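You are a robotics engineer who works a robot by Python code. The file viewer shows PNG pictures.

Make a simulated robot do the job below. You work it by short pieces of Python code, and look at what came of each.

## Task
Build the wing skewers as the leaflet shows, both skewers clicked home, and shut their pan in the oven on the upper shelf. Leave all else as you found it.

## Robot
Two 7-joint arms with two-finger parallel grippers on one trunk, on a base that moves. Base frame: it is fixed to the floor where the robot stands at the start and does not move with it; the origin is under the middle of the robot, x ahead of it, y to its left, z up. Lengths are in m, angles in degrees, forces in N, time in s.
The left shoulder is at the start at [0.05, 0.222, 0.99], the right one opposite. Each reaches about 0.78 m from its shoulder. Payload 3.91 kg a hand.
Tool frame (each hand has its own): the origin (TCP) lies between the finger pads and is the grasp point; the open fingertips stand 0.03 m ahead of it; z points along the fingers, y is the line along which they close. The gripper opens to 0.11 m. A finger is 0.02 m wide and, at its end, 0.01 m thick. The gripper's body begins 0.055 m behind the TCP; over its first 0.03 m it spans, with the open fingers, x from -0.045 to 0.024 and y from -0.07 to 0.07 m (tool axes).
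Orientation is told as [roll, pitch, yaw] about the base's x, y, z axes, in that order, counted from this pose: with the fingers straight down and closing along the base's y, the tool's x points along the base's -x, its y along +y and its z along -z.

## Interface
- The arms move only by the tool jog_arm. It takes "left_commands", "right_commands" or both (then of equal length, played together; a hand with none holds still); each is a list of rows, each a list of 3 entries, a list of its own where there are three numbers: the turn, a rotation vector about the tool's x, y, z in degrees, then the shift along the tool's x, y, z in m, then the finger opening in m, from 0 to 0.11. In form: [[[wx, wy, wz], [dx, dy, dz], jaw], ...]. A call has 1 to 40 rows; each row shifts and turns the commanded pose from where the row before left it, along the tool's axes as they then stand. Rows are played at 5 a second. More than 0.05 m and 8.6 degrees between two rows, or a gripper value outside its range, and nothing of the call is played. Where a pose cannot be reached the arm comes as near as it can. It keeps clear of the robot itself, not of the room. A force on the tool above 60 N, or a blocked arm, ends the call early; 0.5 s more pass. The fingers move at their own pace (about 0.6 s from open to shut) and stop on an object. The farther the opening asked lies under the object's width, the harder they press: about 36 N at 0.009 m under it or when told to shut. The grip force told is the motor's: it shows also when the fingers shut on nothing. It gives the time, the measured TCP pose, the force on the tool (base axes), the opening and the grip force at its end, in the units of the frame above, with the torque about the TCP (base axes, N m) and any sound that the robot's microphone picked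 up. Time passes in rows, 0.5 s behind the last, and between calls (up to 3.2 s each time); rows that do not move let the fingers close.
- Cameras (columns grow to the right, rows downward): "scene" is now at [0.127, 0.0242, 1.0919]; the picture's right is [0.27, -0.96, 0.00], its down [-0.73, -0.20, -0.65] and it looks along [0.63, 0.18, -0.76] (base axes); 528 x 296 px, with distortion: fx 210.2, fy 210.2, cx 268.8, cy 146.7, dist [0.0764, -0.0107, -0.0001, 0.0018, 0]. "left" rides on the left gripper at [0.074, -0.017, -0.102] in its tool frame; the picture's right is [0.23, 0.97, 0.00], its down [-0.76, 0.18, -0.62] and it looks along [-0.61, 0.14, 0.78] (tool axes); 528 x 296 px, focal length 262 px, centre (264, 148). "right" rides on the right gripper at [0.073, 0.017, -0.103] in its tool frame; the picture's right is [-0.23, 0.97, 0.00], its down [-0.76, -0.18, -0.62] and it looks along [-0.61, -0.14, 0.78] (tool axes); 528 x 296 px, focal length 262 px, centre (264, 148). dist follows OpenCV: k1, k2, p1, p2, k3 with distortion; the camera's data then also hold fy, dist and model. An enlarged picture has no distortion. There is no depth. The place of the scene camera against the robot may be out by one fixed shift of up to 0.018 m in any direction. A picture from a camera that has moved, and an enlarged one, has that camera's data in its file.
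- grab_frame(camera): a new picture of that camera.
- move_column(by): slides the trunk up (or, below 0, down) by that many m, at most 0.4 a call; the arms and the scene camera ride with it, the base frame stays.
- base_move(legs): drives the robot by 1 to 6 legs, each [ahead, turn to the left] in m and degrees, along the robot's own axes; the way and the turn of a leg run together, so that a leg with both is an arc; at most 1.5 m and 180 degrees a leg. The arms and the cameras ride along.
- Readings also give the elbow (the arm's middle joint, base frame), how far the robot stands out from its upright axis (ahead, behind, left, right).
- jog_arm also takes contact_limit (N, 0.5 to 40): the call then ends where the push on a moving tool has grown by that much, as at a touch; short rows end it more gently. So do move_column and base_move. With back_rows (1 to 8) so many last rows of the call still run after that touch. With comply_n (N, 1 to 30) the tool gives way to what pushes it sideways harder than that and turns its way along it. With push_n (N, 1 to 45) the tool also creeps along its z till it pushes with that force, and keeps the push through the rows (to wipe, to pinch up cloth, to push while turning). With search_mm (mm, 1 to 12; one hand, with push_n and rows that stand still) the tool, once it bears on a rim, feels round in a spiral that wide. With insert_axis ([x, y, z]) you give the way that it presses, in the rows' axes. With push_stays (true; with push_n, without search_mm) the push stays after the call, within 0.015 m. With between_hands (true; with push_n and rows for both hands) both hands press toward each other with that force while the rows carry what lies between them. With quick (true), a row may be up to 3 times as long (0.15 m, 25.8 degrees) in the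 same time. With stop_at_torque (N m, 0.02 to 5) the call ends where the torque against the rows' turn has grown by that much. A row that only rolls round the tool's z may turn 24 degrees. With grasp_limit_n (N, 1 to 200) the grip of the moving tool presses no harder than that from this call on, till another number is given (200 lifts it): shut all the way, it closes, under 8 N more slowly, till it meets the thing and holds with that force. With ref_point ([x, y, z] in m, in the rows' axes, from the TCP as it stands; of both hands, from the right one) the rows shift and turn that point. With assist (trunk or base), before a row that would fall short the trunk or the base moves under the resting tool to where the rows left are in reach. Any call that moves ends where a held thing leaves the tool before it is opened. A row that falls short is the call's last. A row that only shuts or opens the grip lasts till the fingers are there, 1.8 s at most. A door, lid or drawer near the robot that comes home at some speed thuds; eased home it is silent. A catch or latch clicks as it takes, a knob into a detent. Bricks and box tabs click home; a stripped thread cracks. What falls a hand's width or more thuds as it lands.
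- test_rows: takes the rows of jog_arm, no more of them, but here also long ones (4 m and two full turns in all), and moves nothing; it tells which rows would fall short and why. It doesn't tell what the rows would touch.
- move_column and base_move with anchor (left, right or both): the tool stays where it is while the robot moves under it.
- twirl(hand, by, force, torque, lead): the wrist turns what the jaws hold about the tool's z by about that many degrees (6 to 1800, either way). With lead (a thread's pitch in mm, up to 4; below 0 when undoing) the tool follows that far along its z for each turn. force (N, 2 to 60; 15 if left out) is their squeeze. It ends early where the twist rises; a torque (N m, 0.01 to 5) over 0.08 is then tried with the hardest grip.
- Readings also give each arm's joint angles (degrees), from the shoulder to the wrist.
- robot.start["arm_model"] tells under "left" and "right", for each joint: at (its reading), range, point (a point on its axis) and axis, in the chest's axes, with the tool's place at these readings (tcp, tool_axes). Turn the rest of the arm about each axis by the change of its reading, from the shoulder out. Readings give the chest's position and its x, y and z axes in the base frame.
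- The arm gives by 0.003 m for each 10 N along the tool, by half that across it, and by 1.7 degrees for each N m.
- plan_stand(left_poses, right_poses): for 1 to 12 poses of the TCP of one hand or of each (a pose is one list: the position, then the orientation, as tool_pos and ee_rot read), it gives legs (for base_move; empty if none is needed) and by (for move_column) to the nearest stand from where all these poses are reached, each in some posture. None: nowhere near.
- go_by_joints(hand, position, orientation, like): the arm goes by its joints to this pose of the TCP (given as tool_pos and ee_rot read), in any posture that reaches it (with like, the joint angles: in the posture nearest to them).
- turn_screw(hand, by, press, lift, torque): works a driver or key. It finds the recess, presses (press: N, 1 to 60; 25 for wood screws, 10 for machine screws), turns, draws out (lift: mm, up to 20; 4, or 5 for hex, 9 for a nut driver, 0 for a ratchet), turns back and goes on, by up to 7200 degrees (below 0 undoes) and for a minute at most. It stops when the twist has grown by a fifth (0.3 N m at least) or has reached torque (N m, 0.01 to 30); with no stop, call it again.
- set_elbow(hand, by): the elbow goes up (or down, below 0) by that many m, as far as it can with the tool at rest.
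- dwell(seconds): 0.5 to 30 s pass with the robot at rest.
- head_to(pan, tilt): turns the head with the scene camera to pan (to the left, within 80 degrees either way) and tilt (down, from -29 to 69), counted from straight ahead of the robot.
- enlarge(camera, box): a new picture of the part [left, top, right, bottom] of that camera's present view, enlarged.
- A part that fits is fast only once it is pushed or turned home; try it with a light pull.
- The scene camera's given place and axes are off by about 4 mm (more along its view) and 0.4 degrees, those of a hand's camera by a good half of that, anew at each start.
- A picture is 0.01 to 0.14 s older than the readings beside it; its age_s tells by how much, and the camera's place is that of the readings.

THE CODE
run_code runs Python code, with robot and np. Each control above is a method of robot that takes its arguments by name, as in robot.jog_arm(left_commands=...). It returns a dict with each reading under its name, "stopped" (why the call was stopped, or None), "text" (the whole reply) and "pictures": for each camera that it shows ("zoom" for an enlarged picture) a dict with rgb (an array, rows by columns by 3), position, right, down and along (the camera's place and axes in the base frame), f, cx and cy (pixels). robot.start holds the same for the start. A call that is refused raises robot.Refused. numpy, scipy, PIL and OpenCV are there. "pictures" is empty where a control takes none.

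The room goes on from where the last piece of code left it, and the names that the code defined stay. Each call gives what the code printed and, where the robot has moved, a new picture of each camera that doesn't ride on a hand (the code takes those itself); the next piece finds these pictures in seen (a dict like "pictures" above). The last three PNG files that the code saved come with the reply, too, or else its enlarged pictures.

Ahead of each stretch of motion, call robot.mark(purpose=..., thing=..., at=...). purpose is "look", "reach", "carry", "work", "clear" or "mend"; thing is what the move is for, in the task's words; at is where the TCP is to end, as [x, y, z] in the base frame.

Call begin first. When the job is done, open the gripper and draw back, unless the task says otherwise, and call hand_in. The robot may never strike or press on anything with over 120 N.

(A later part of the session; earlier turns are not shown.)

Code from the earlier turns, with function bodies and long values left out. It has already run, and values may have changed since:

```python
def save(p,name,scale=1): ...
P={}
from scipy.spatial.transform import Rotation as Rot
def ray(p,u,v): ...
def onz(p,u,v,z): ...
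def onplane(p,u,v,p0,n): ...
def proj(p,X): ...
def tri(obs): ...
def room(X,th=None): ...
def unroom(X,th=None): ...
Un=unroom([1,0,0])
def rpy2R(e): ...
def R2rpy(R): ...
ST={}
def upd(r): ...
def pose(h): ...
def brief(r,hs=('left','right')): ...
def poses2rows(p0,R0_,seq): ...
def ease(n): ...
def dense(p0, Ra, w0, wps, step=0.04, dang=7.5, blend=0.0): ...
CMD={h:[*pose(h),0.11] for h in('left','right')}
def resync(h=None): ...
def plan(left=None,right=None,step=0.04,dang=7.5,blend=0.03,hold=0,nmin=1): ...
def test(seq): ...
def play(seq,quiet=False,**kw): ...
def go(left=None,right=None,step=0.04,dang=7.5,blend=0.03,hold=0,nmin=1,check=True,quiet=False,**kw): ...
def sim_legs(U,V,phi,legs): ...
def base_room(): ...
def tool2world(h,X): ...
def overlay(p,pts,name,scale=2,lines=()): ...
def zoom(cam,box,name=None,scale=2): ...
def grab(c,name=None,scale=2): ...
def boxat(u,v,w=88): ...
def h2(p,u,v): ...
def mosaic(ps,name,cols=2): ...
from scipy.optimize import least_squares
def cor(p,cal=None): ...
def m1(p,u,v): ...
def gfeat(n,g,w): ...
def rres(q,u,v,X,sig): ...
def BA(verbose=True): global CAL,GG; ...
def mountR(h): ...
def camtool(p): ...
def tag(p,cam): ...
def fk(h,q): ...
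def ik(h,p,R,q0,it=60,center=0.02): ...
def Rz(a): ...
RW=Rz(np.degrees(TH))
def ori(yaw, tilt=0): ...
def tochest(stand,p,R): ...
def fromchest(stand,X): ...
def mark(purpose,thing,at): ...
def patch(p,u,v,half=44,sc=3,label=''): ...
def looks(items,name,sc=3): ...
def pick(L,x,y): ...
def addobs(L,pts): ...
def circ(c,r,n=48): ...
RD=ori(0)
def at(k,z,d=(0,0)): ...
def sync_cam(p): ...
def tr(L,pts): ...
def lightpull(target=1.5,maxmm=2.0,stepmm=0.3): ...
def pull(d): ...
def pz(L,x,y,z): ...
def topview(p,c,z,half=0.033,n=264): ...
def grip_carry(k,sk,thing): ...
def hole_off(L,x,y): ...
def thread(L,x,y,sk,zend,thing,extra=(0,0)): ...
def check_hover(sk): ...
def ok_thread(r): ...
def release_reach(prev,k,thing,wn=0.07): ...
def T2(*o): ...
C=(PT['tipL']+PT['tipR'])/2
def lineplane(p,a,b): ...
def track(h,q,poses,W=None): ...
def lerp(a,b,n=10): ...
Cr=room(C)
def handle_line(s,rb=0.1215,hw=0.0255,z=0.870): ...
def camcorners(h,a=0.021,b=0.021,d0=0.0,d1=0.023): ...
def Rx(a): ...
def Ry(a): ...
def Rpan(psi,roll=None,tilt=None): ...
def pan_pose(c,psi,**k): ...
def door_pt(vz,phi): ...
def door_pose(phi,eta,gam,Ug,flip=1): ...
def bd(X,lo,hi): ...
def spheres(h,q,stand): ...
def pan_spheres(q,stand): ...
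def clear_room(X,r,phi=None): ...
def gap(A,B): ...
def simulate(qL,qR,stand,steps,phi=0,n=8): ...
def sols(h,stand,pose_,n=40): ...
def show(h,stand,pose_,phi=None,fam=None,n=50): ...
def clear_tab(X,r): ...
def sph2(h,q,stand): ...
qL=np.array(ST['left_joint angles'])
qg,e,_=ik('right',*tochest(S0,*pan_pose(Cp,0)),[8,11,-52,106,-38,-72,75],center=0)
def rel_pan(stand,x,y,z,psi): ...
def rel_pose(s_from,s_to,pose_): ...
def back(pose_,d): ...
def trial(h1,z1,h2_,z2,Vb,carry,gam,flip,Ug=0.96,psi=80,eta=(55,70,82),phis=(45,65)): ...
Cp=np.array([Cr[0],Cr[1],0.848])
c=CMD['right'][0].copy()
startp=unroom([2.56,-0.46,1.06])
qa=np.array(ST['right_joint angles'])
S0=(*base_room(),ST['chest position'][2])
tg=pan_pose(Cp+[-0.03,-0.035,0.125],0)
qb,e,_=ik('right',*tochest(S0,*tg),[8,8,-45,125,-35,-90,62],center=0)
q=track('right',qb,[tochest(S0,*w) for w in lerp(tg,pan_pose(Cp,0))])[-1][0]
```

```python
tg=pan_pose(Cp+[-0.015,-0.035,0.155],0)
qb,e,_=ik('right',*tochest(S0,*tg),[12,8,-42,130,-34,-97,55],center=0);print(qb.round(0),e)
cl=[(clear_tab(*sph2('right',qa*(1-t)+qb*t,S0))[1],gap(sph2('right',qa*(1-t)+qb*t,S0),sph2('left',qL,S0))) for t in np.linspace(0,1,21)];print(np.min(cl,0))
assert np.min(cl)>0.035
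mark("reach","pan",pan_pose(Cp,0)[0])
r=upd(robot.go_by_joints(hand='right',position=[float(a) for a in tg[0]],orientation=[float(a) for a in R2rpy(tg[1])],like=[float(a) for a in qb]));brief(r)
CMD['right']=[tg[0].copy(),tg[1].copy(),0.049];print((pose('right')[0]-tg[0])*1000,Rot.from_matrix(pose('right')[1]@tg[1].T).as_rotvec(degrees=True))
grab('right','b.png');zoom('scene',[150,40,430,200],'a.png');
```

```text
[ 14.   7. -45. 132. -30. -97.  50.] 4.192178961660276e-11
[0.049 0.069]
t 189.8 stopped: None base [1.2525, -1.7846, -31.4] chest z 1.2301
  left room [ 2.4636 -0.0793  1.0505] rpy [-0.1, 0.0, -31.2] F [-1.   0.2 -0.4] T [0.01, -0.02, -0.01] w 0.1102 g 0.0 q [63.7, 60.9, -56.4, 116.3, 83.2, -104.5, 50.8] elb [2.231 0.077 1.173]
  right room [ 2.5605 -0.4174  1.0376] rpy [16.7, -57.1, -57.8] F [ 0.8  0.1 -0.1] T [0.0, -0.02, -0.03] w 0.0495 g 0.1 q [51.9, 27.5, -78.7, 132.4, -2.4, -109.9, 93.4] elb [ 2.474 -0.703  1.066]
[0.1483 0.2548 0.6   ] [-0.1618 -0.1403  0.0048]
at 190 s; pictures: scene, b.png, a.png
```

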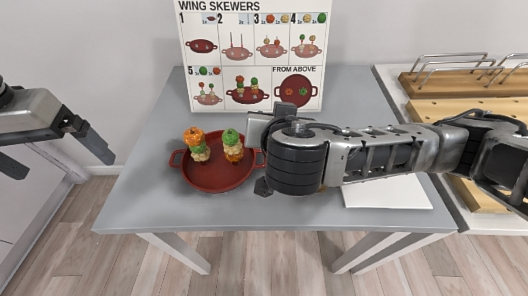

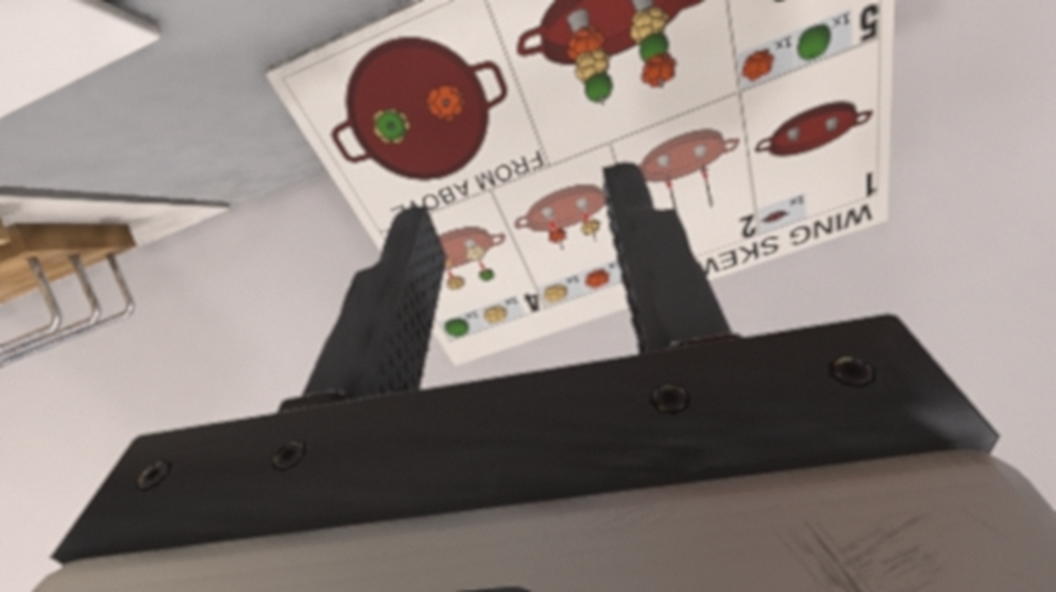

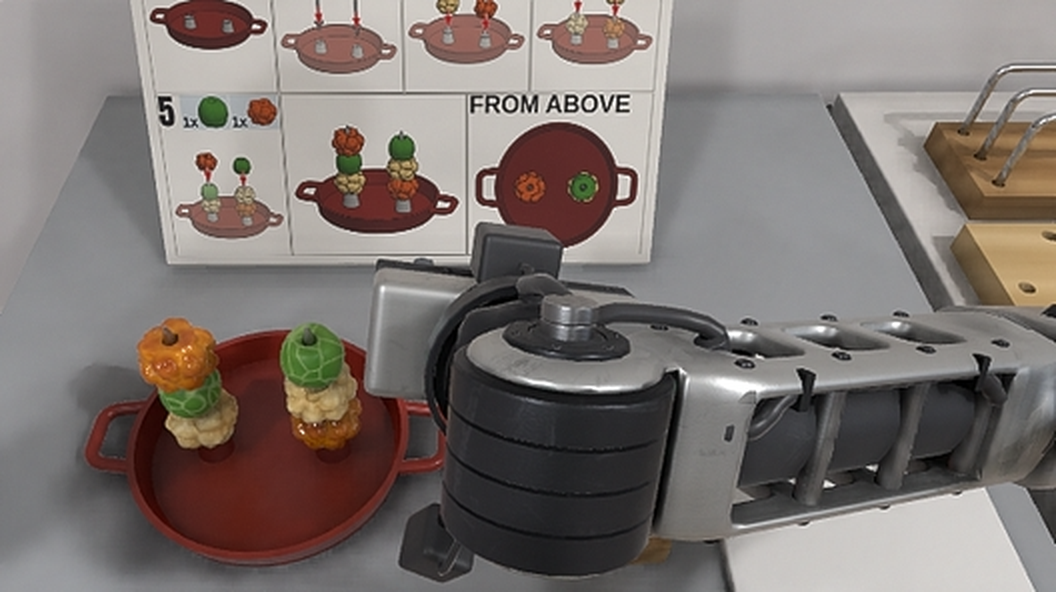

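```python
pre=pan_pose(Cp+[-0.032,-0.002,0.034],0)
r=go(right=[(*pan_pose(Cp+[-0.05,-0.006,0.07],0),0.049),(*pre,0.049)],step=0.03,blend=0.02,hold=1)
p=grab('right');t,R=p['tools']['right'];print(room(t),room(pre[0]))
def finger_lines(t,R,w):
    L=[]
    for s in(-1,1):
        for y in(w/2,w/2+0.01): L.append([t+R@[x,s*y,z] for x,z in((0.01,-0.02),(0.01,0.03),(-0.01,0.03),(-0.01,-0.02))])
    return L
gp=pan_pose(Cp+[0,-0.002,0],0)
overlay(cor(p),[],'a.png',lines=[circ([C[0],C[1],0.876],0.096),circ([C[0],C[1],0.876],0.091),handle_line(-1)]+finger_lines(*gp,0.049))
zoom('scene',[200,115,320,190],'b.png');
```

```text
t 191.9 stopped: None base [1.2525, -1.7846, -31.4] chest z 1.2302
  right room [ 2.5444 -0.3842  0.9152] rpy [16.5, -56.7, -57.5] F [ 0.4  0.4 -0.5] T [-0.01, -0.01, 0.02] w 0.0495 g 0.1 q [42.8, 22.0, -90.9, 115.0, -15.6, -98.9, 104.1] elb [ 2.446 -0.683  1.024]
  TEXT: ["right joints allow a turn about the tool's z of: [100.0, -340.0]"]
  err right [ 0.9 -0.1 -0.8] mm [0.12 0.17 0.14]
[ 2.5437 -0.3842  0.9166] [ 2.5436 -0.3847  0.916 ]
at 192 s; pictures: scene, a.png, b.png
```

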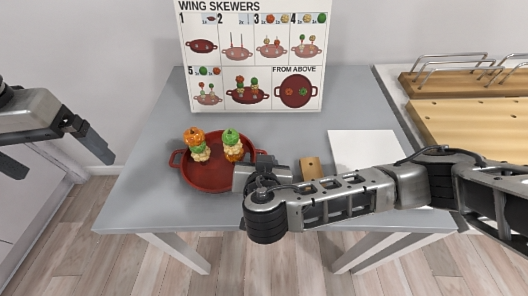

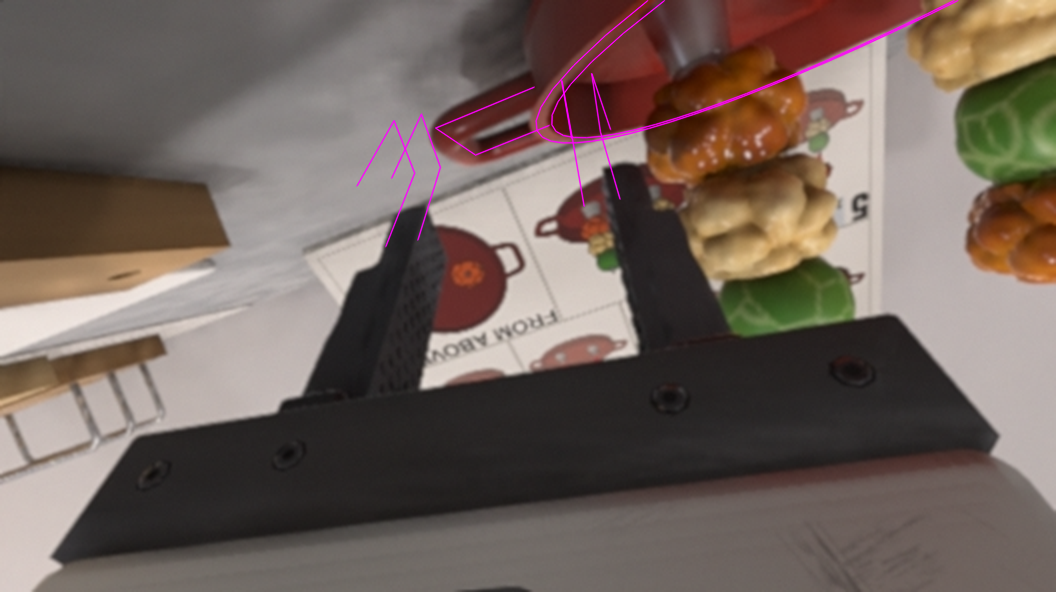

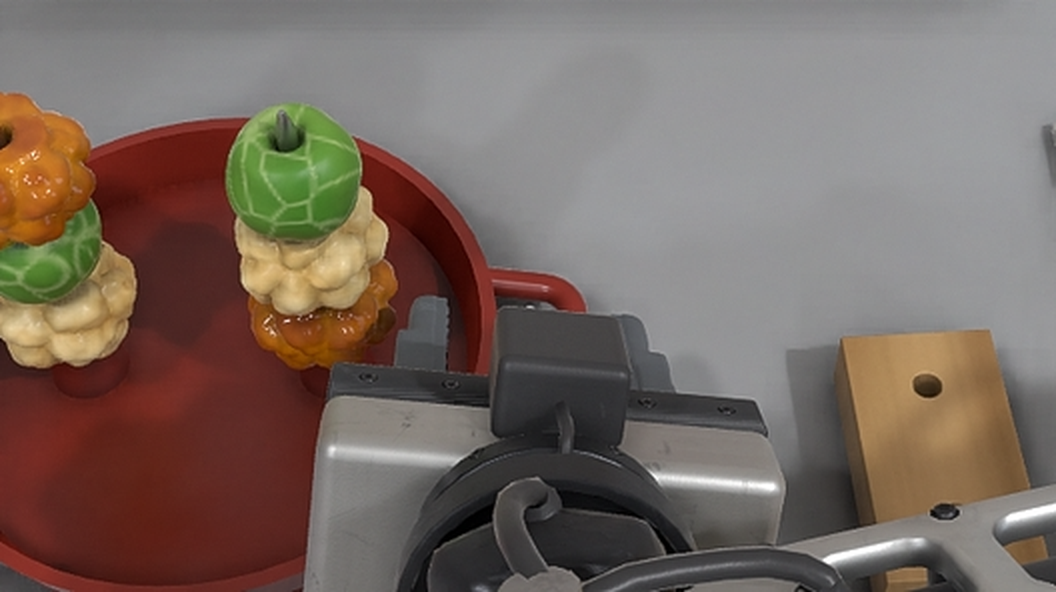

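```python
r=go(right=[(*gp,0.049)],step=0.006,hold=2,contact_limit=4)
p=grab('right','a.png');t,R=p['tools']['right'];print(room(t),room(gp[0]))
P['g0']=zoom('right',[170,50,400,180],'c.png');zoom('scene',[200,115,320,190],'b.png');
```

```text
t 194.7 stopped: None base [1.2525, -1.7846, -31.4] chest z 1.2302
  right room [ 2.5751 -0.3839  0.8826] rpy [16.6, -56.7, -57.6] F [ 0.2 -0.1 -0.4] T [-0.01, -0.03, 0.01] w 0.0495 g 0.1 q [42.0, 22.5, -90.2, 106.2, -16.0, -89.8, 106.1] elb [ 2.442 -0.687  1.021]
  TEXT: ["right joints allow a turn about the tool's z of: [100.0, -330.0]"]
  err right [0.2 1.  0.6] mm [0.15 0.12 0.12]
[ 2.5753 -0.385   0.8836] [ 2.5756 -0.3847  0.882 ]
at 195 s; pictures: scene, a.png, c.png, b.png
```

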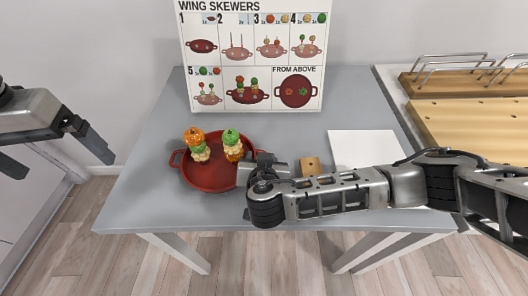

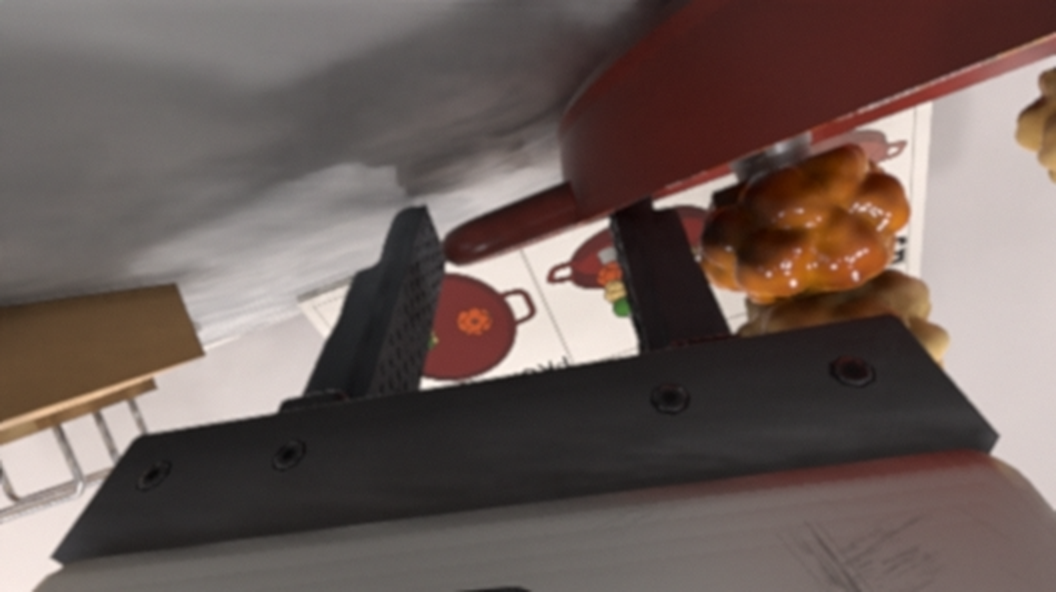

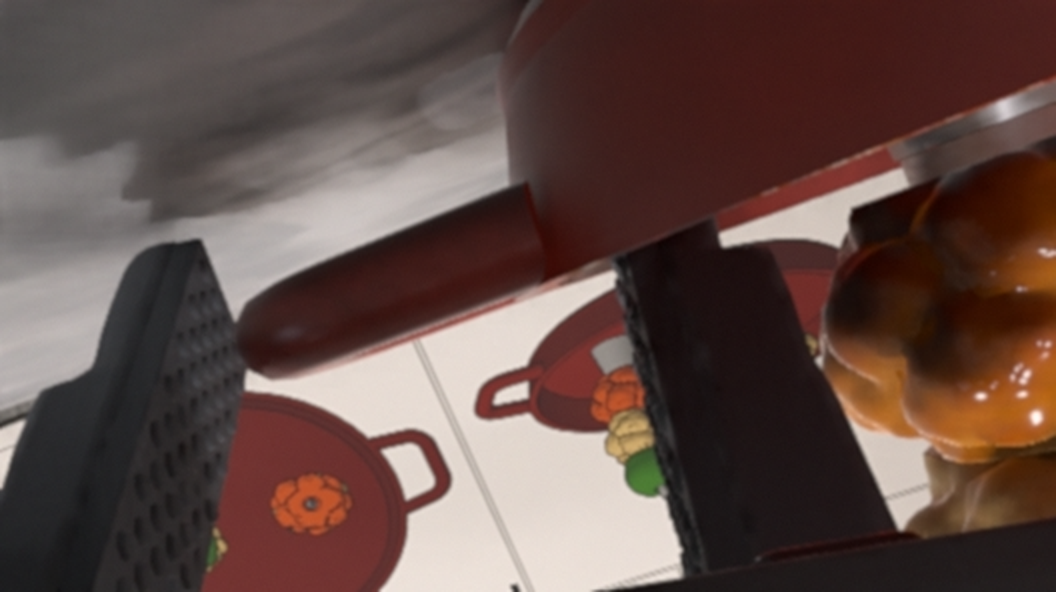

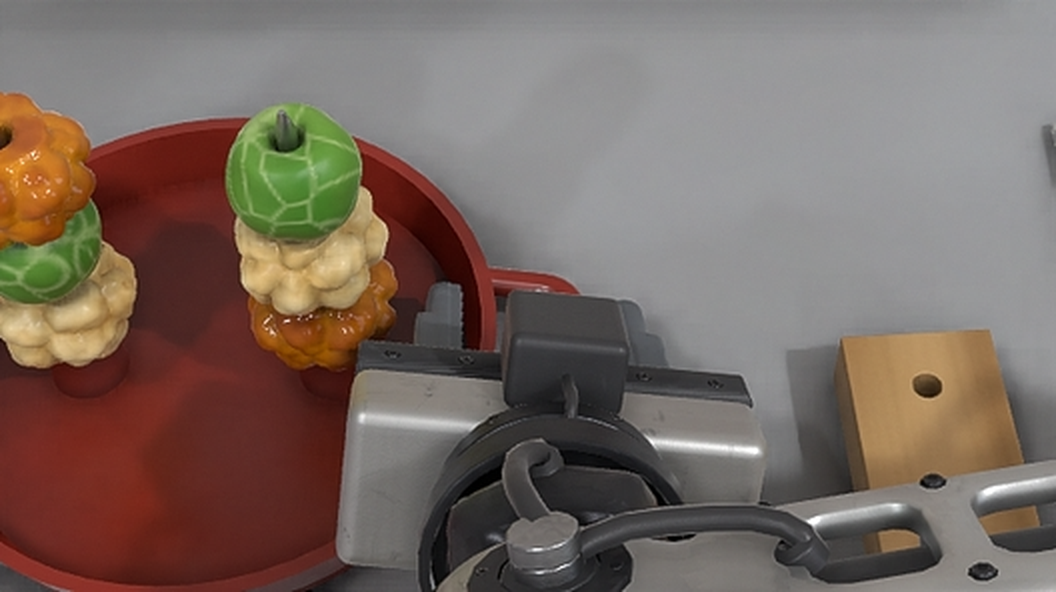

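```python
g2=pan_pose(Cp+[0,-0.0005,-0.0015],0)
r=play({'right':[(*g2,0.042),(*g2,0.042),(*g2,0.0),(*g2,0.0),(*g2,0.0)]});print(r.get('right_mean force'))
P['g1']=zoom('right',[170,0,528,200])
assert 0.03<r['right_width']<0.042
mark("carry","pan",pan_pose(Cp+[0,0,0.022],0)[0])
r=go(right=[(*pan_pose(Cp+[0,0,0.022],0),0)],step=0.006,hold=5);print(r.get('right_mean force'))
P['g2']=zoom('right',[170,0,528,200]);mosaic([P['g1'],P['g2']],'c.png')
P['g2s']=zoom('scene',[155,105,305,195],'a.png');grab('left','b.png');
```

```text
t 196.0 stopped: None base [1.2525, -1.7846, -31.4] chest z 1.2298
  right room [ 2.5739 -0.382   0.8803] rpy [17.5, -56.7, -58.0] F [-1.5 -2.7  3.7] T [0.2, -0.2, 0.34] w 0.0369 g 36.1 q [42.7, 22.4, -91.3, 106.0, -15.9, -89.3, 107.2] elb [ 2.447 -0.684  1.022]
  TEXT: ["right joints allow a turn about the tool's z of: [100.0, -330.0]"]
  err right [-0.4  2.1 -0.2] mm [ 0.41 -0.3   0.47]
[-1.94, -0.72, 2.27]
t 198.3 stopped: None base [1.2525, -1.7846, -31.4] chest z 1.2298
  right room [ 2.5763 -0.3813  0.9012] rpy [15.7, -56.8, -56.7] F [-1.6  1.8 -8.3] T [-0.03, 0.25, 0.2] w 0.0362 g 32.6 q [43.9, 22.6, -89.5, 109.2, -13.8, -92.3, 104.1] elb [ 2.45  -0.685  1.031]
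  TEXT: ["right joints allow a turn about the tool's z of: [100.0, -330.0]"]
  err right [ 1.5  0.5 -2.8] mm [-0.2   0.48  0.27]
[0.81, 2.11, -8.11]
at 198 s; pictures: scene, c.png, a.png, b.png
```

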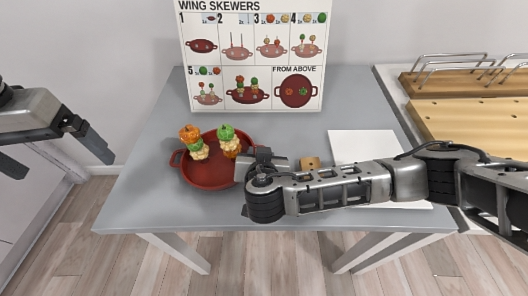

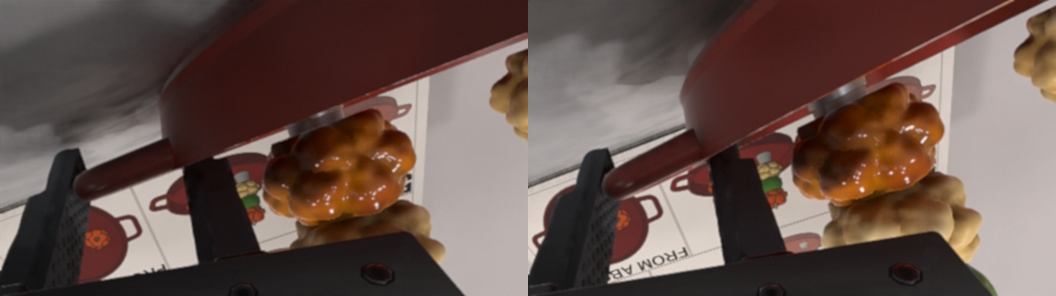

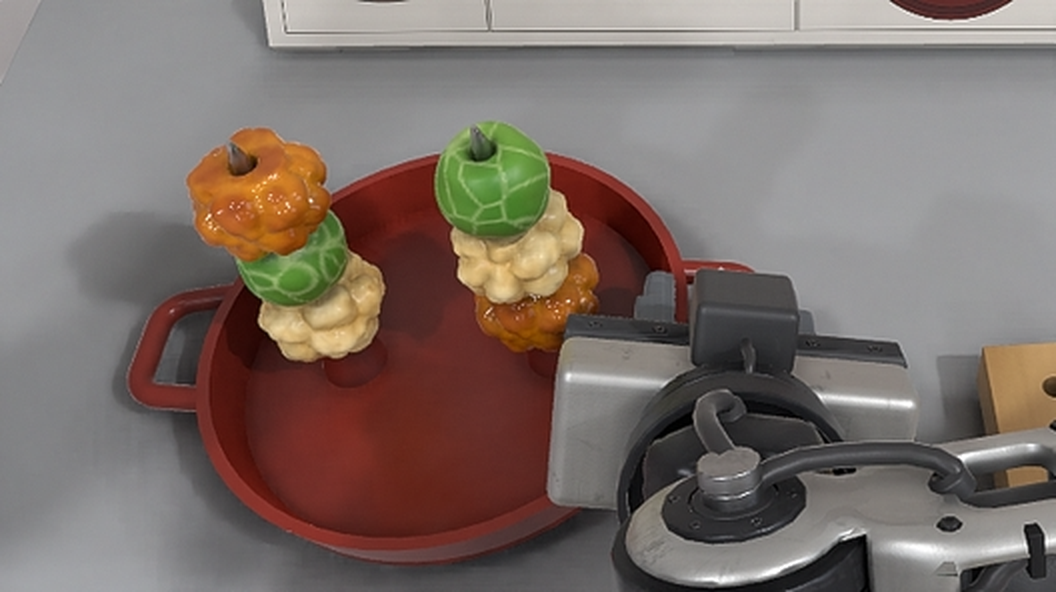

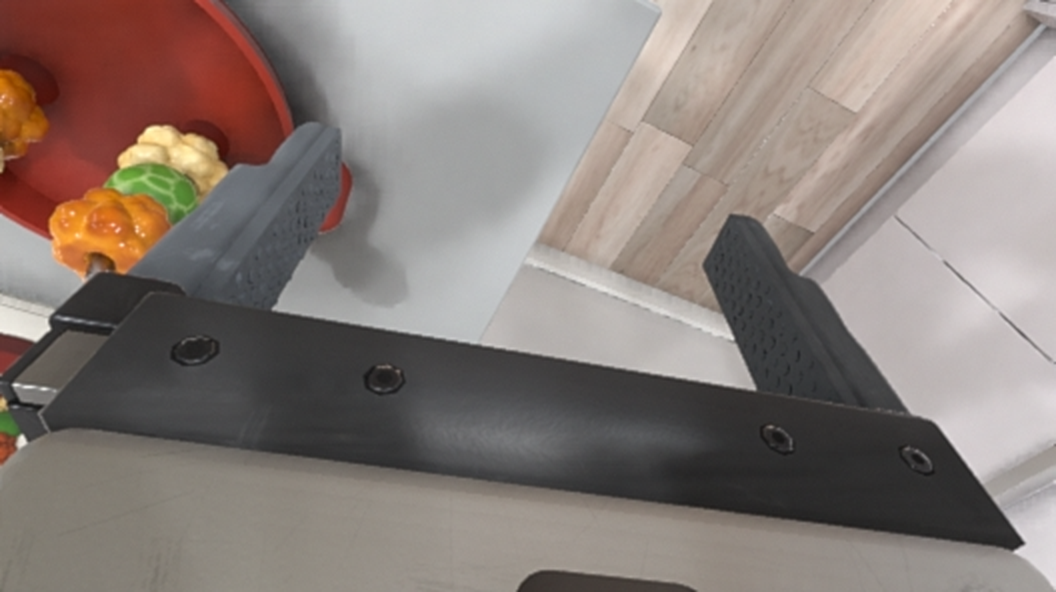

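```python
mark("mend","pan, set flat again (too heavy for one hand)",pan_pose(Cp,0)[0])
r=go(right=[(*pan_pose(Cp+[0,0,0.0005],0),0)],step=0.005,hold=3);print(r.get('right_mean force'))
P['g3']=zoom('right',[170,0,528,200])
r=go(right=[(*pan_pose(Cp+[0,-0.001,0.0005],0),0.048)],hold=3);print(r.get('right_mean force'))
P['g4']=zoom('right',[170,0,528,200]);mosaic([P['g3'],P['g4']],'c.png')
zoom('scene',[155,105,305,195],'a.png')
L1=looks([('scene','tipL'),('scene','tipR'),('left','tipL')],'b.png',sc=2)
```

```text
t 200.2 stopped: None base [1.2525, -1.7846, -31.4] chest z 1.2298
  right room [ 2.5753 -0.3839  0.8831] rpy [18.9, -57.1, -59.4] F [ 0.5 -1.9 -0.7] T [0.32, -0.55, 0.19] w 0.0363 g 33.3 q [41.9, 22.8, -90.4, 106.5, -17.1, -89.1, 107.1] elb [ 2.44  -0.685  1.019]
  TEXT: ["right joints allow a turn about the tool's z of: [100.0, -330.0]"]
  err right [-1.1 -0.7  0.6] mm [ 0.46 -1.16  0.25]
[-1.7, -0.72, -0.98]
t 201.1 stopped: None base [1.2525, -1.7846, -31.4] chest z 1.2298
  right room [ 2.5746 -0.3846  0.8818] rpy [16.9, -56.8, -58.3] F [ 0.3  0.3 -0.1] T [0.0, -0.03, 0.01] w 0.0481 g 0.1 q [42.0, 22.4, -90.2, 106.2, -16.3, -90.0, 106.3] elb [ 2.443 -0.684  1.021]
  TEXT: ["right joints allow a turn about the tool's z of: [100.0, -330.0]"]
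  err right [-1.4  0.  -0.7] mm [ 0.15 -0.07 -0.33]
[0.29, 0.05, -0.26]
at 201 s; pictures: scene, c.png, a.png, b.png
```

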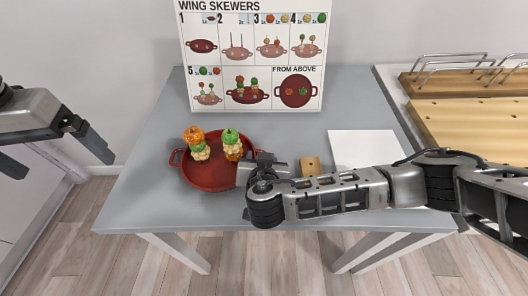

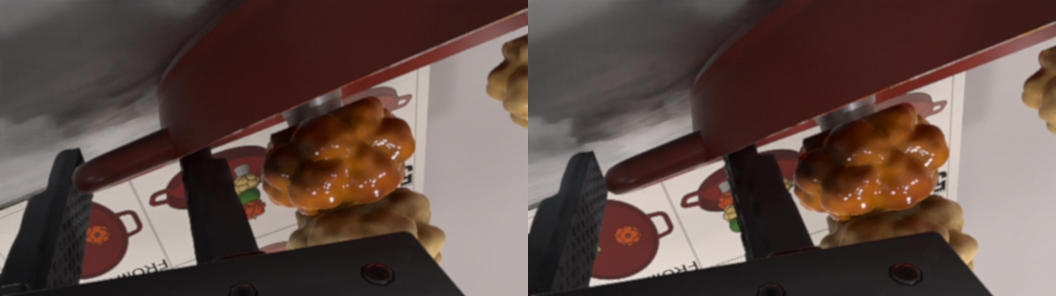

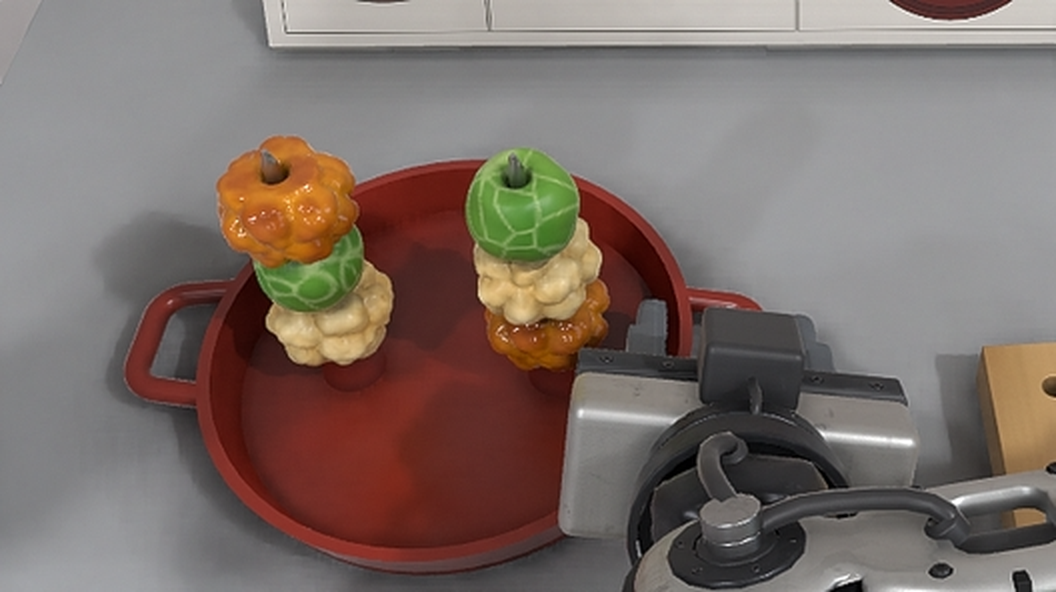

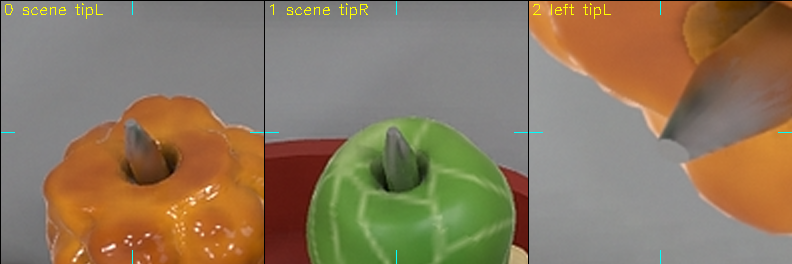

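```python
trav=(unroom(fromchest(S0,[0.45,-0.16,-0.19])),Rpan(0,roll=0))
mark("clear","pan",trav[0])
r=go(right=[(*pan_pose(Cp+[-0.032,-0.002,0.034],0),0.048),(*pan_pose(Cp+[-0.05,-0.008,0.075],0),0.048),(*trav,0.048)],step=0.025,blend=0.02,hold=1)
print(r['stands out'])
P['done2']=zoom('scene',[155,112,285,196],'a.png')
legs=[[-0.14,25],[0,95],[0.66,0],[0.24,-32]]
print(sim_legs(*base_room(),legs))
qR=np.array(ST['right_joint angles']);qL=np.array(ST['left_joint angles'])
for gam,flip in((0,-1),(0,1),(20,1)):
    print('-----',gam,flip)
    S1=(1.405,0.19,100,1.23);S2=(1.405,0.19,100,0.78)
    simulate(qL,qR,S1,[('lower',(1.405,0.19,100,1.0),None,None,None),('pre',None,back(door_pose(0,58,gam,0.93,flip),0.08),None,None),('grip',None,door_pose(0,58,gam,0.93,flip),None,None),
    ('open1',None,lambda t:door_pose(35*t,58+12*t,gam,0.93,flip),None,35),('lower2',S2,'anchor',None,None),('open2',None,lambda t:door_pose(35+40*t,70+16*t,gam,0.93,flip),None,75)])
```

```text
t 204.3 stopped: None base [1.2525, -1.7846, -31.4] chest z 1.23
  right room [ 2.611  -0.4857  1.0387] rpy [0.3, -57.9, -43.8] F [-0.1  0.1  0.3] T [0.01, 0.0, 0.0] w 0.0481 g 0.0 q [55.9, 42.3, -76.1, 131.9, 6.1, -100.4, 86.3] elb [ 2.468 -0.772  1.1  ]
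  TEXT: ["right joints allow a turn about the tool's z of: [150.0, -310.0]"]
  err right [-1.1  0.6  0.5] mm [ 0.18 -0.04  0.15]
[0.485, 0.293, 0.545, 0.473]
[(np.float64(2.012), np.float64(-0.483), np.float64(37.3)), (np.float64(2.012), np.float64(-0.483), np.float64(132.3)), (np.float64(1.568), np.float64(0.005), np.float64(132.3)), (np.float64(1.463), np.float64(0.217), np.float64(100.3))]
----- 0 -1
lower {'L': ('knobs', 0.143), 'R': ('cab', 0.111), 'pan': ('cab', 0.01)} arms 0.284 pan-L 0.2
pre {'L': ('knobs', 0.08), 'R': ('cab', 0.111), 'pan': ('cab', 0.01)} arms 0.306 pan-L 0.207
     left [ 12.  73. -38. 100.  26. -15. 137.] err 0.0 elb [0.89 0.19 0.91]
grip {'L': ('knobs', 0.029), 'R': ('cab', 0.111), 'pan': ('cab', 0.01)} arms 0.32 pan-L 0.236
     left [ 32.  59. -56.  80.  37. -12. 122.] err 0.0 elb [0.92 0.25 0.87]
open1 {'L': ('door', 0.043), 'R': ('cab', 0.111), 'pan': ('cab', 0.01)} arms 0.32 pan-L 0.247
     left [-30.  40.  -3.  77.   5.  26. 121.] err 0.0 elb [1.01 0.07 0.79]
lower2 {'L': ('door', 0.043), 'R': ('cab', 0.111), 'pan': ('cab', 0.01)} arms 0.32 pan-L 0.369
     left [-66.  49.  36. 121. -27.   6. 172.] err 0.008 elb [ 0.98 -0.    0.69]
open2 {'L': ('door', 0.013), 'R': ('cab', 0.111), 'pan': ('cab', 0.01)} arms 0.32 pan-L 0.388
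     left [-16.  21.  26.  25. -30.  83. 122.] err 0.0 elb [1.07 0.12 0.51]
----- 0 1
lower {'L': ('knobs', 0.143), 'R': ('cab', 0.111), 'pan': ('cab', 0.01)} arms 0.284 pan-L 0.2
pre {'L': ('knobs', 0.08), 'R': ('cab', 0.111), 'pan': ('cab', 0.01)} arms 0.292 pan-L 0.197
     left [ 38.  78. -70. 100.   0. -13. -10.] err 0.0 elb [0.89 0.21 0.94]
grip {'L': ('knobs', 0.029), 'R': ('cab', 0.111), 'pan': ('cab', 0.01)} arms 0.32 pan-L 0.291
     left [ 47.  63. -78.  80.   6.  -9. -17.] err 0.0 elb [0.91 0.27 0.9 ]
open1 {'L': ('door', 0.043), 'R': ('cab', 0.111), 'pan': ('cab', 0.01)} arms 0.32 pan-L 0.297
     left [-29.  27.  14.  77. -38.  30. -30.] err 0.0 elb [1.06 0.07 0.76]
lower2 {'L': ('door', 0.043), 'R': ('cab', 0.111), 'pan': ('cab', 0.01)} arms 0.32 pan-L 0.37
     left [-66.  48.  38. 122. -53.   7.  18.] err 0.0 elb [ 0.98 -0.    0.69]
open2 {'L': ('door', 0.013), 'R': ('cab', 0.111), 'pan': ('cab', 0.01)} arms 0.32 pan-L 0.388
     left [-14.  19.  38.  25. -43.  85. -56.] err 0.0 elb [1.08 0.13 0.51]
----- 20 1
lower {'L': ('knobs', 0.143), 'R': ('cab', 0.111), 'pan': ('cab', 0.01)} arms 0.284 pan-L 0.2
pre {'L': ('knobs', 0.078), 'R': ('cab', 0.111), 'pan': ('cab', 0.01)} arms 0.285 pan-L 0.185
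     left [ 49.  70. -85. 109.  -8. -51.  -1.] err 0.0 elb [0.89 0.25 0.92]
grip {'L': ('knobs', 0.027), 'R': ('cab', 0.111), 'pan': ('cab', 0.01)} arms 0.32 pan-L 0.247
     left [ 51.  58. -85.  87.  -7. -40.  -2.] err 0.0 elb [0.92 0.29 0.89]
open1 {'L': ('door', 0.043), 'R': ('cab', 0.111), 'pan': ('cab', 0.01)} arms 0.32 pan-L 0.266
     left [ 14.  63. -89.  86. -66. -64.  56.] err 0.0 elb [0.92 0.19 0.85]
lower2 {'L': ('door', 0.043), 'R': ('cab', 0.111), 'pan': ('cab', 0.01)} arms 0.32 pan-L 0.367
     left [ 20. 102. -83. 132. -52. -59.  41.] err 0.0 elb [0.89 0.14 0.82]
open2 {'L': ('door', 0.01), 'R': ('cab', 0.111), 'pan': ('cab', 0.01)} arms 0.32 pan-L 0.386
     left [ -0.  42. -99.  46. -74. -93.  87.] err 0.0 elb [1.   0.16 0.55]
at 204 s; pictures: scene, a.png
```

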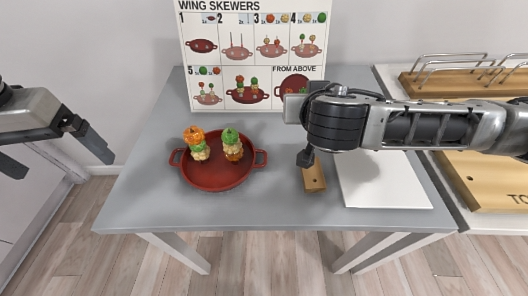

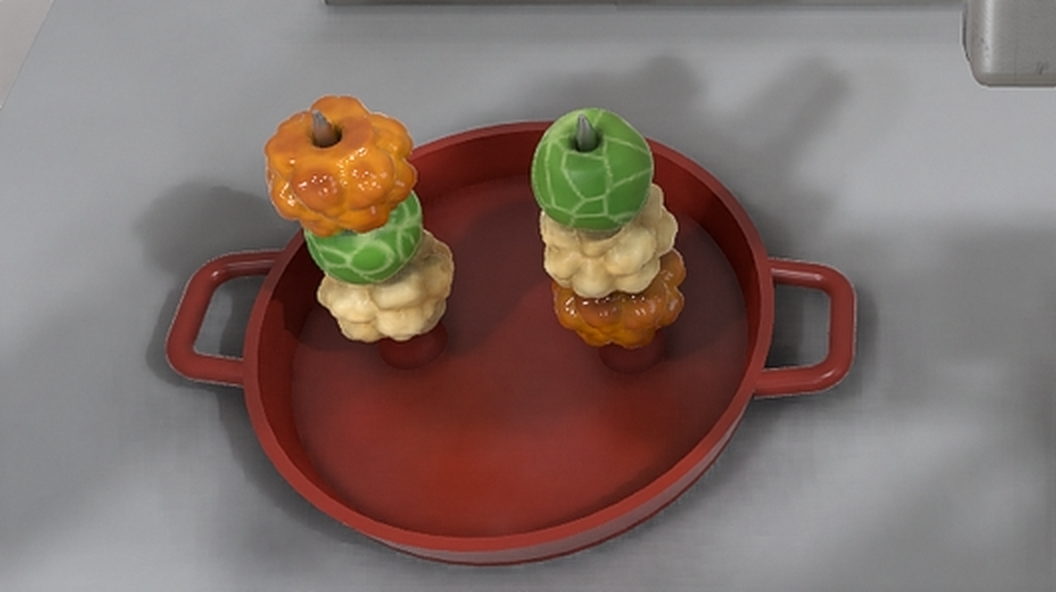

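```python
def solve_legs(mk,x0,target):
    def sl(U,V,phi,legs):
        for d,a in legs:
            if abs(a)<1e-6: U+=d*np.cos(np.radians(phi));V+=d*np.sin(np.radians(phi))
            else:
                R=d/np.radians(a);U+=R*(np.sin(np.radians(phi+a))-np.sin(np.radians(phi)));V-=R*(np.cos(np.radians(phi+a))-np.cos(np.radians(phi)))
            phi+=a
        return np.array([U,V,phi])
    s=least_squares(lambda x:(sl(*base_room(),mk(x))-target)*[1,1,0.01],x0)
    return [[round(float(a),3),round(float(b),1)] for a,b in mk(s.x)]
legs=solve_legs(lambda x:[[-0.14,25],[0,x[0]],[x[1],0],[0.2,x[2]]],[100,0.68,-25],[1.415,0.18,110]);print(legs,sim_legs(*base_room(),legs))
mark("reach","oven door handle",door_pose(0,58,20,0.92)[0])
r=upd(robot.base_move(legs=legs)); brief(r); print(base_room())
r=upd(robot.head_to(pan=30,tilt=55)); resync()
P['v0']=grab('scene','a.png');P['v0l']=grab('left','b.png')
```

```text
[[-0.14, 25.0], [0.0, 97.4], [0.698, 0.0], [0.2, -24.7]] [(np.float64(2.012), np.float64(-0.483), np.float64(37.3)), (np.float64(2.012), np.float64(-0.483), np.float64(134.7)), (np.float64(1.521), np.float64(0.013), np.float64(134.7)), (np.float64(1.415), np.float64(0.181), np.float64(110.0))]
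t 215.1 stopped: None base [1.131, -0.8806, 68.0] chest z 1.2305
  left room [1.0281 0.4102 1.0509] rpy [-0.2, 0.0, 67.9] F [-0.5  0.7 -0.2] T [0.01, -0.03, 0.01] w 0.1102 g 0.0 q [63.8, 60.9, -56.2, 116.2, 83.3, -104.7, 50.8] elb [0.91  0.157 1.168]
  right room [1.4065 0.6218 1.0387] rpy [0.2, -57.8, 55.5] F [-0.2 -0.1  0.1] T [-0.01, 0.02, 0.0] w 0.0481 g 0.0 q [55.7, 42.3, -75.9, 131.9, 6.0, -100.3, 86.1] elb [1.712 0.525 1.104]
(np.float64(1.4260668932180032), np.float64(0.1447431382399611), np.float64(111.7))
at 217 s; pictures: scene, a.png, b.png
```

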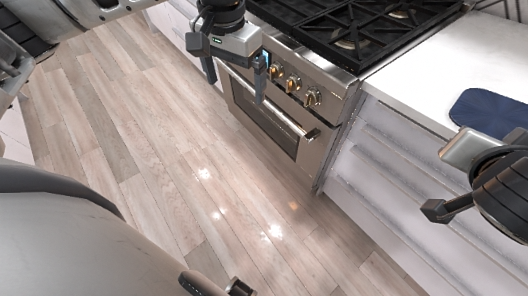

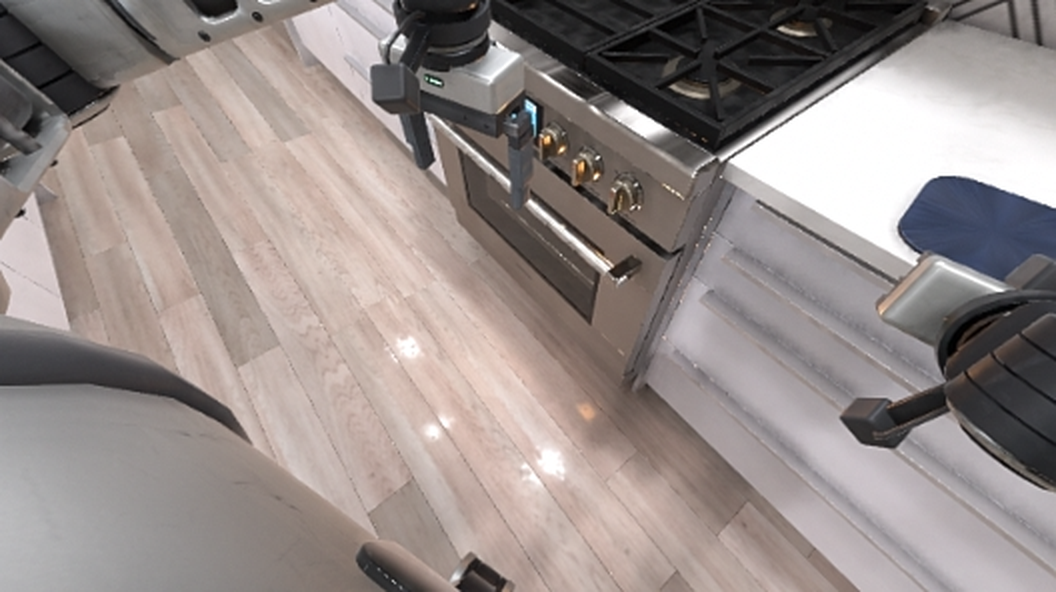

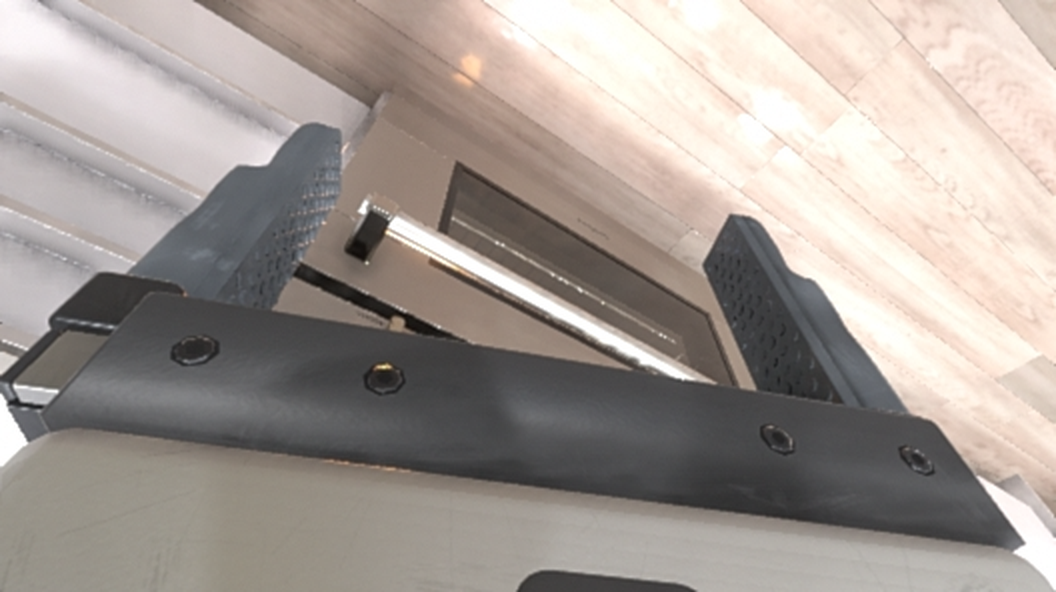

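```python
P['v1']=zoom('scene',[230,105,400,201],'a.png');P['v1l']=zoom('left',[130,40,310,145],'b.png')
P['v2']=zoom('scene',[170,226,295,296],'c.png')
```

```text
at 217 s; pictures: a.png, b.png, c.png
```

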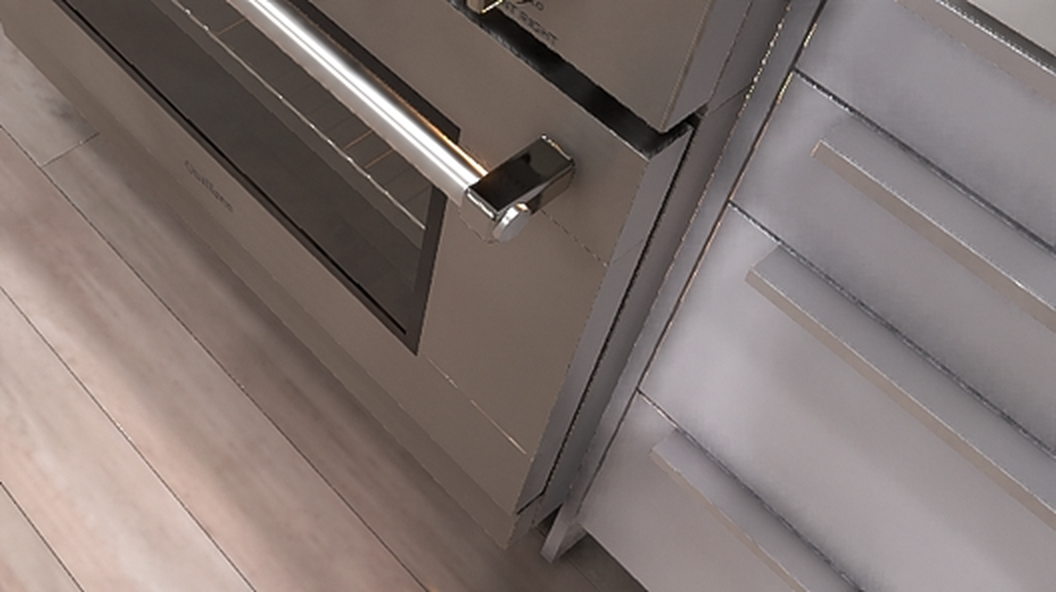

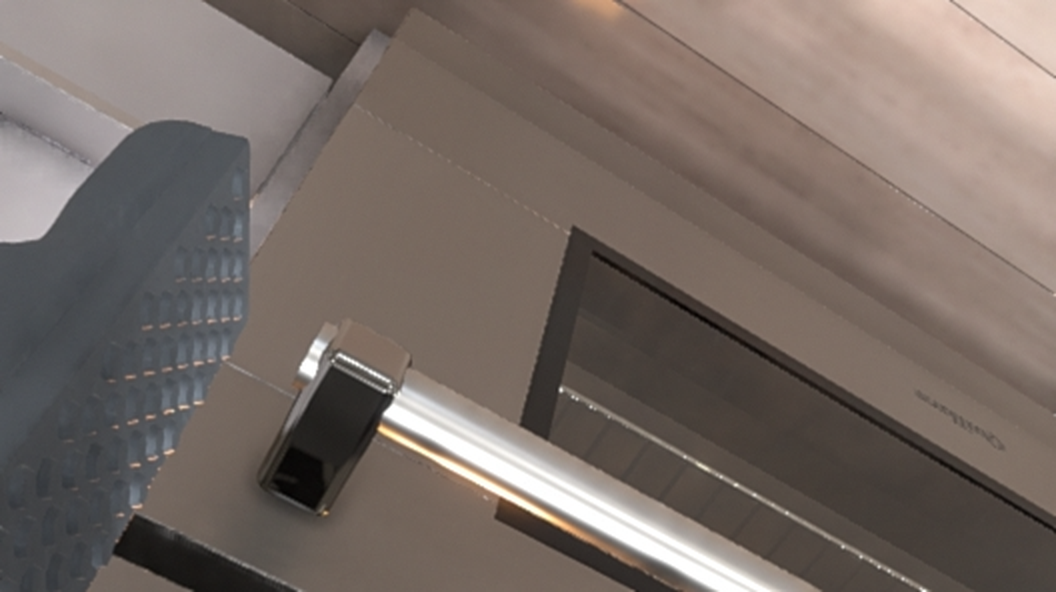

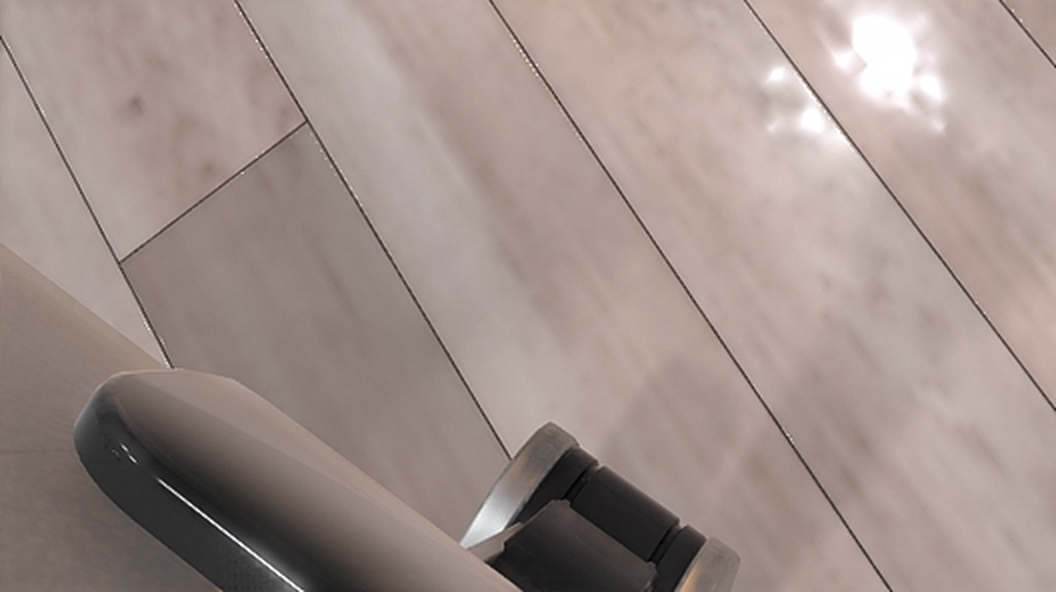

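```python
print('winBR',T2(('v1',416,355),('v1l',574,226)),T2(('v1',416,355),('v1l',574,226),('o2',738,283),('o4',707,286)))
print('winTR',T2(('v1',461,127),('v1l',495,518)))
print('doorTR',T2(('v1',648,160),('v1l',135,515)),T2(('v1',648,160),('v1l',135,515),('o1',705,157),('o4',772,57)))
print('doorBR',T2(('v1',517,514),('v1l',394,36),('o2',808,298)))
print('kickBR',T2(('v1',505,548),('v1l',413,8),('o2',797,353)))
print('cap',T2(('v1',511,224),('v1l',310,356)))
for nm,uv in(('door top inner',(690,124)),('door bottom inner',(542,493))): print(nm,room(onplane(*h2(cor(P['v1']),*uv),Un*1.095,Un)))
# handle axis from three line views
pls=[lineplane(P['v1'],(252,0),(472,190)),lineplane(P['v1l'],(398,400),(745,590)),lineplane(P['o4'],(335,424),(775,119)),lineplane(P['o1'],(300,427),(708,212))]
for U in(0.4,0.7,0.92,1.0):
    A=np.array([n for o,n in pls]+[Un]);b=np.array([n@o for o,n in pls]+[U]);X=np.linalg.lstsq(A,b,rcond=None)[0];print(room(X),(A@X-b).round(4))
o,n=lineplane(P['v1l'],(412,368),(815,590));o2,n2=lineplane(P['v1l'],(380,432),(672,590));print('radius',n@(X-o),n2@(X-o2))
# wheel
q=cor(P['v2']);b=ST['robot x, y, heading']
for z in(0.05,0.1,0.15):
    print(z,[ (Rz(b[2]).T@(onz(*h2(q,*uv),z)-[b[0],b[1],0])).round(3) for uv in((552,423),(735,550),(560,500))],onz(cor(P['s0']),228,283,z).round(3))
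S1=(*base_room(),1.23)
```

```text
winBR (array([0.9685, 0.7047, 0.3603]), array([0.006, 0.006])) (array([0.9511, 0.737 , 0.2978]), array([0.0107, 0.0099, 0.0027, 0.0035]))
winTR (array([0.9725, 0.6979, 0.663 ]), array([0.0035, 0.0035]))
doorTR (array([1.0915, 0.7281, 0.7205]), array([0.0045, 0.0045])) (array([1.0891, 0.7379, 0.7126]), array([0.0071, 0.0032, 0.0034, 0.0015]))
doorBR (array([1.0961, 0.7406, 0.1927]), array([0.0078, 0.0093, 0.0045]))
kickBR (array([1.0957, 0.7481, 0.1053]), array([0.0102, 0.0107, 0.0047]))
cap (array([1.065 , 0.647 , 0.6969]), array([0.0052, 0.0052]))
door top inner [1.095  0.7524 0.733 ]
door bottom inner [1.095  0.7567 0.2208]
[0.4002 0.6713 0.6557] [-0.0108 -0.0087  0.003  -0.001   0.0002]
[0.7001 0.6704 0.6587] [-0.008  -0.0067  0.002  -0.0006  0.0001]
[0.9201 0.6698 0.6609] [-0.006  -0.0052  0.0012 -0.0004  0.0001]
[1.0001 0.6696 0.6617] [-0.0053 -0.0046  0.001  -0.0003  0.0001]
radius 0.00886170502502599 -0.018835317922159648
0.05 [array([0.115, 0.249, 0.05 ]), array([0.116, 0.12 , 0.05 ]), array([0.085, 0.222, 0.05 ])] [0.241 0.241 0.05 ]
0.1 [array([0.115, 0.241, 0.1  ]), array([0.116, 0.117, 0.1  ]), array([0.086, 0.216, 0.1  ])] [0.235 0.231 0.1  ]
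0.15 [array([0.115, 0.233, 0.15 ]), array([0.116, 0.114, 0.15 ]), array([0.087, 0.209, 0.15 ])] [0.23  0.221 0.15 ]
at 217 s; pictures: none, as the robot has not moved
```

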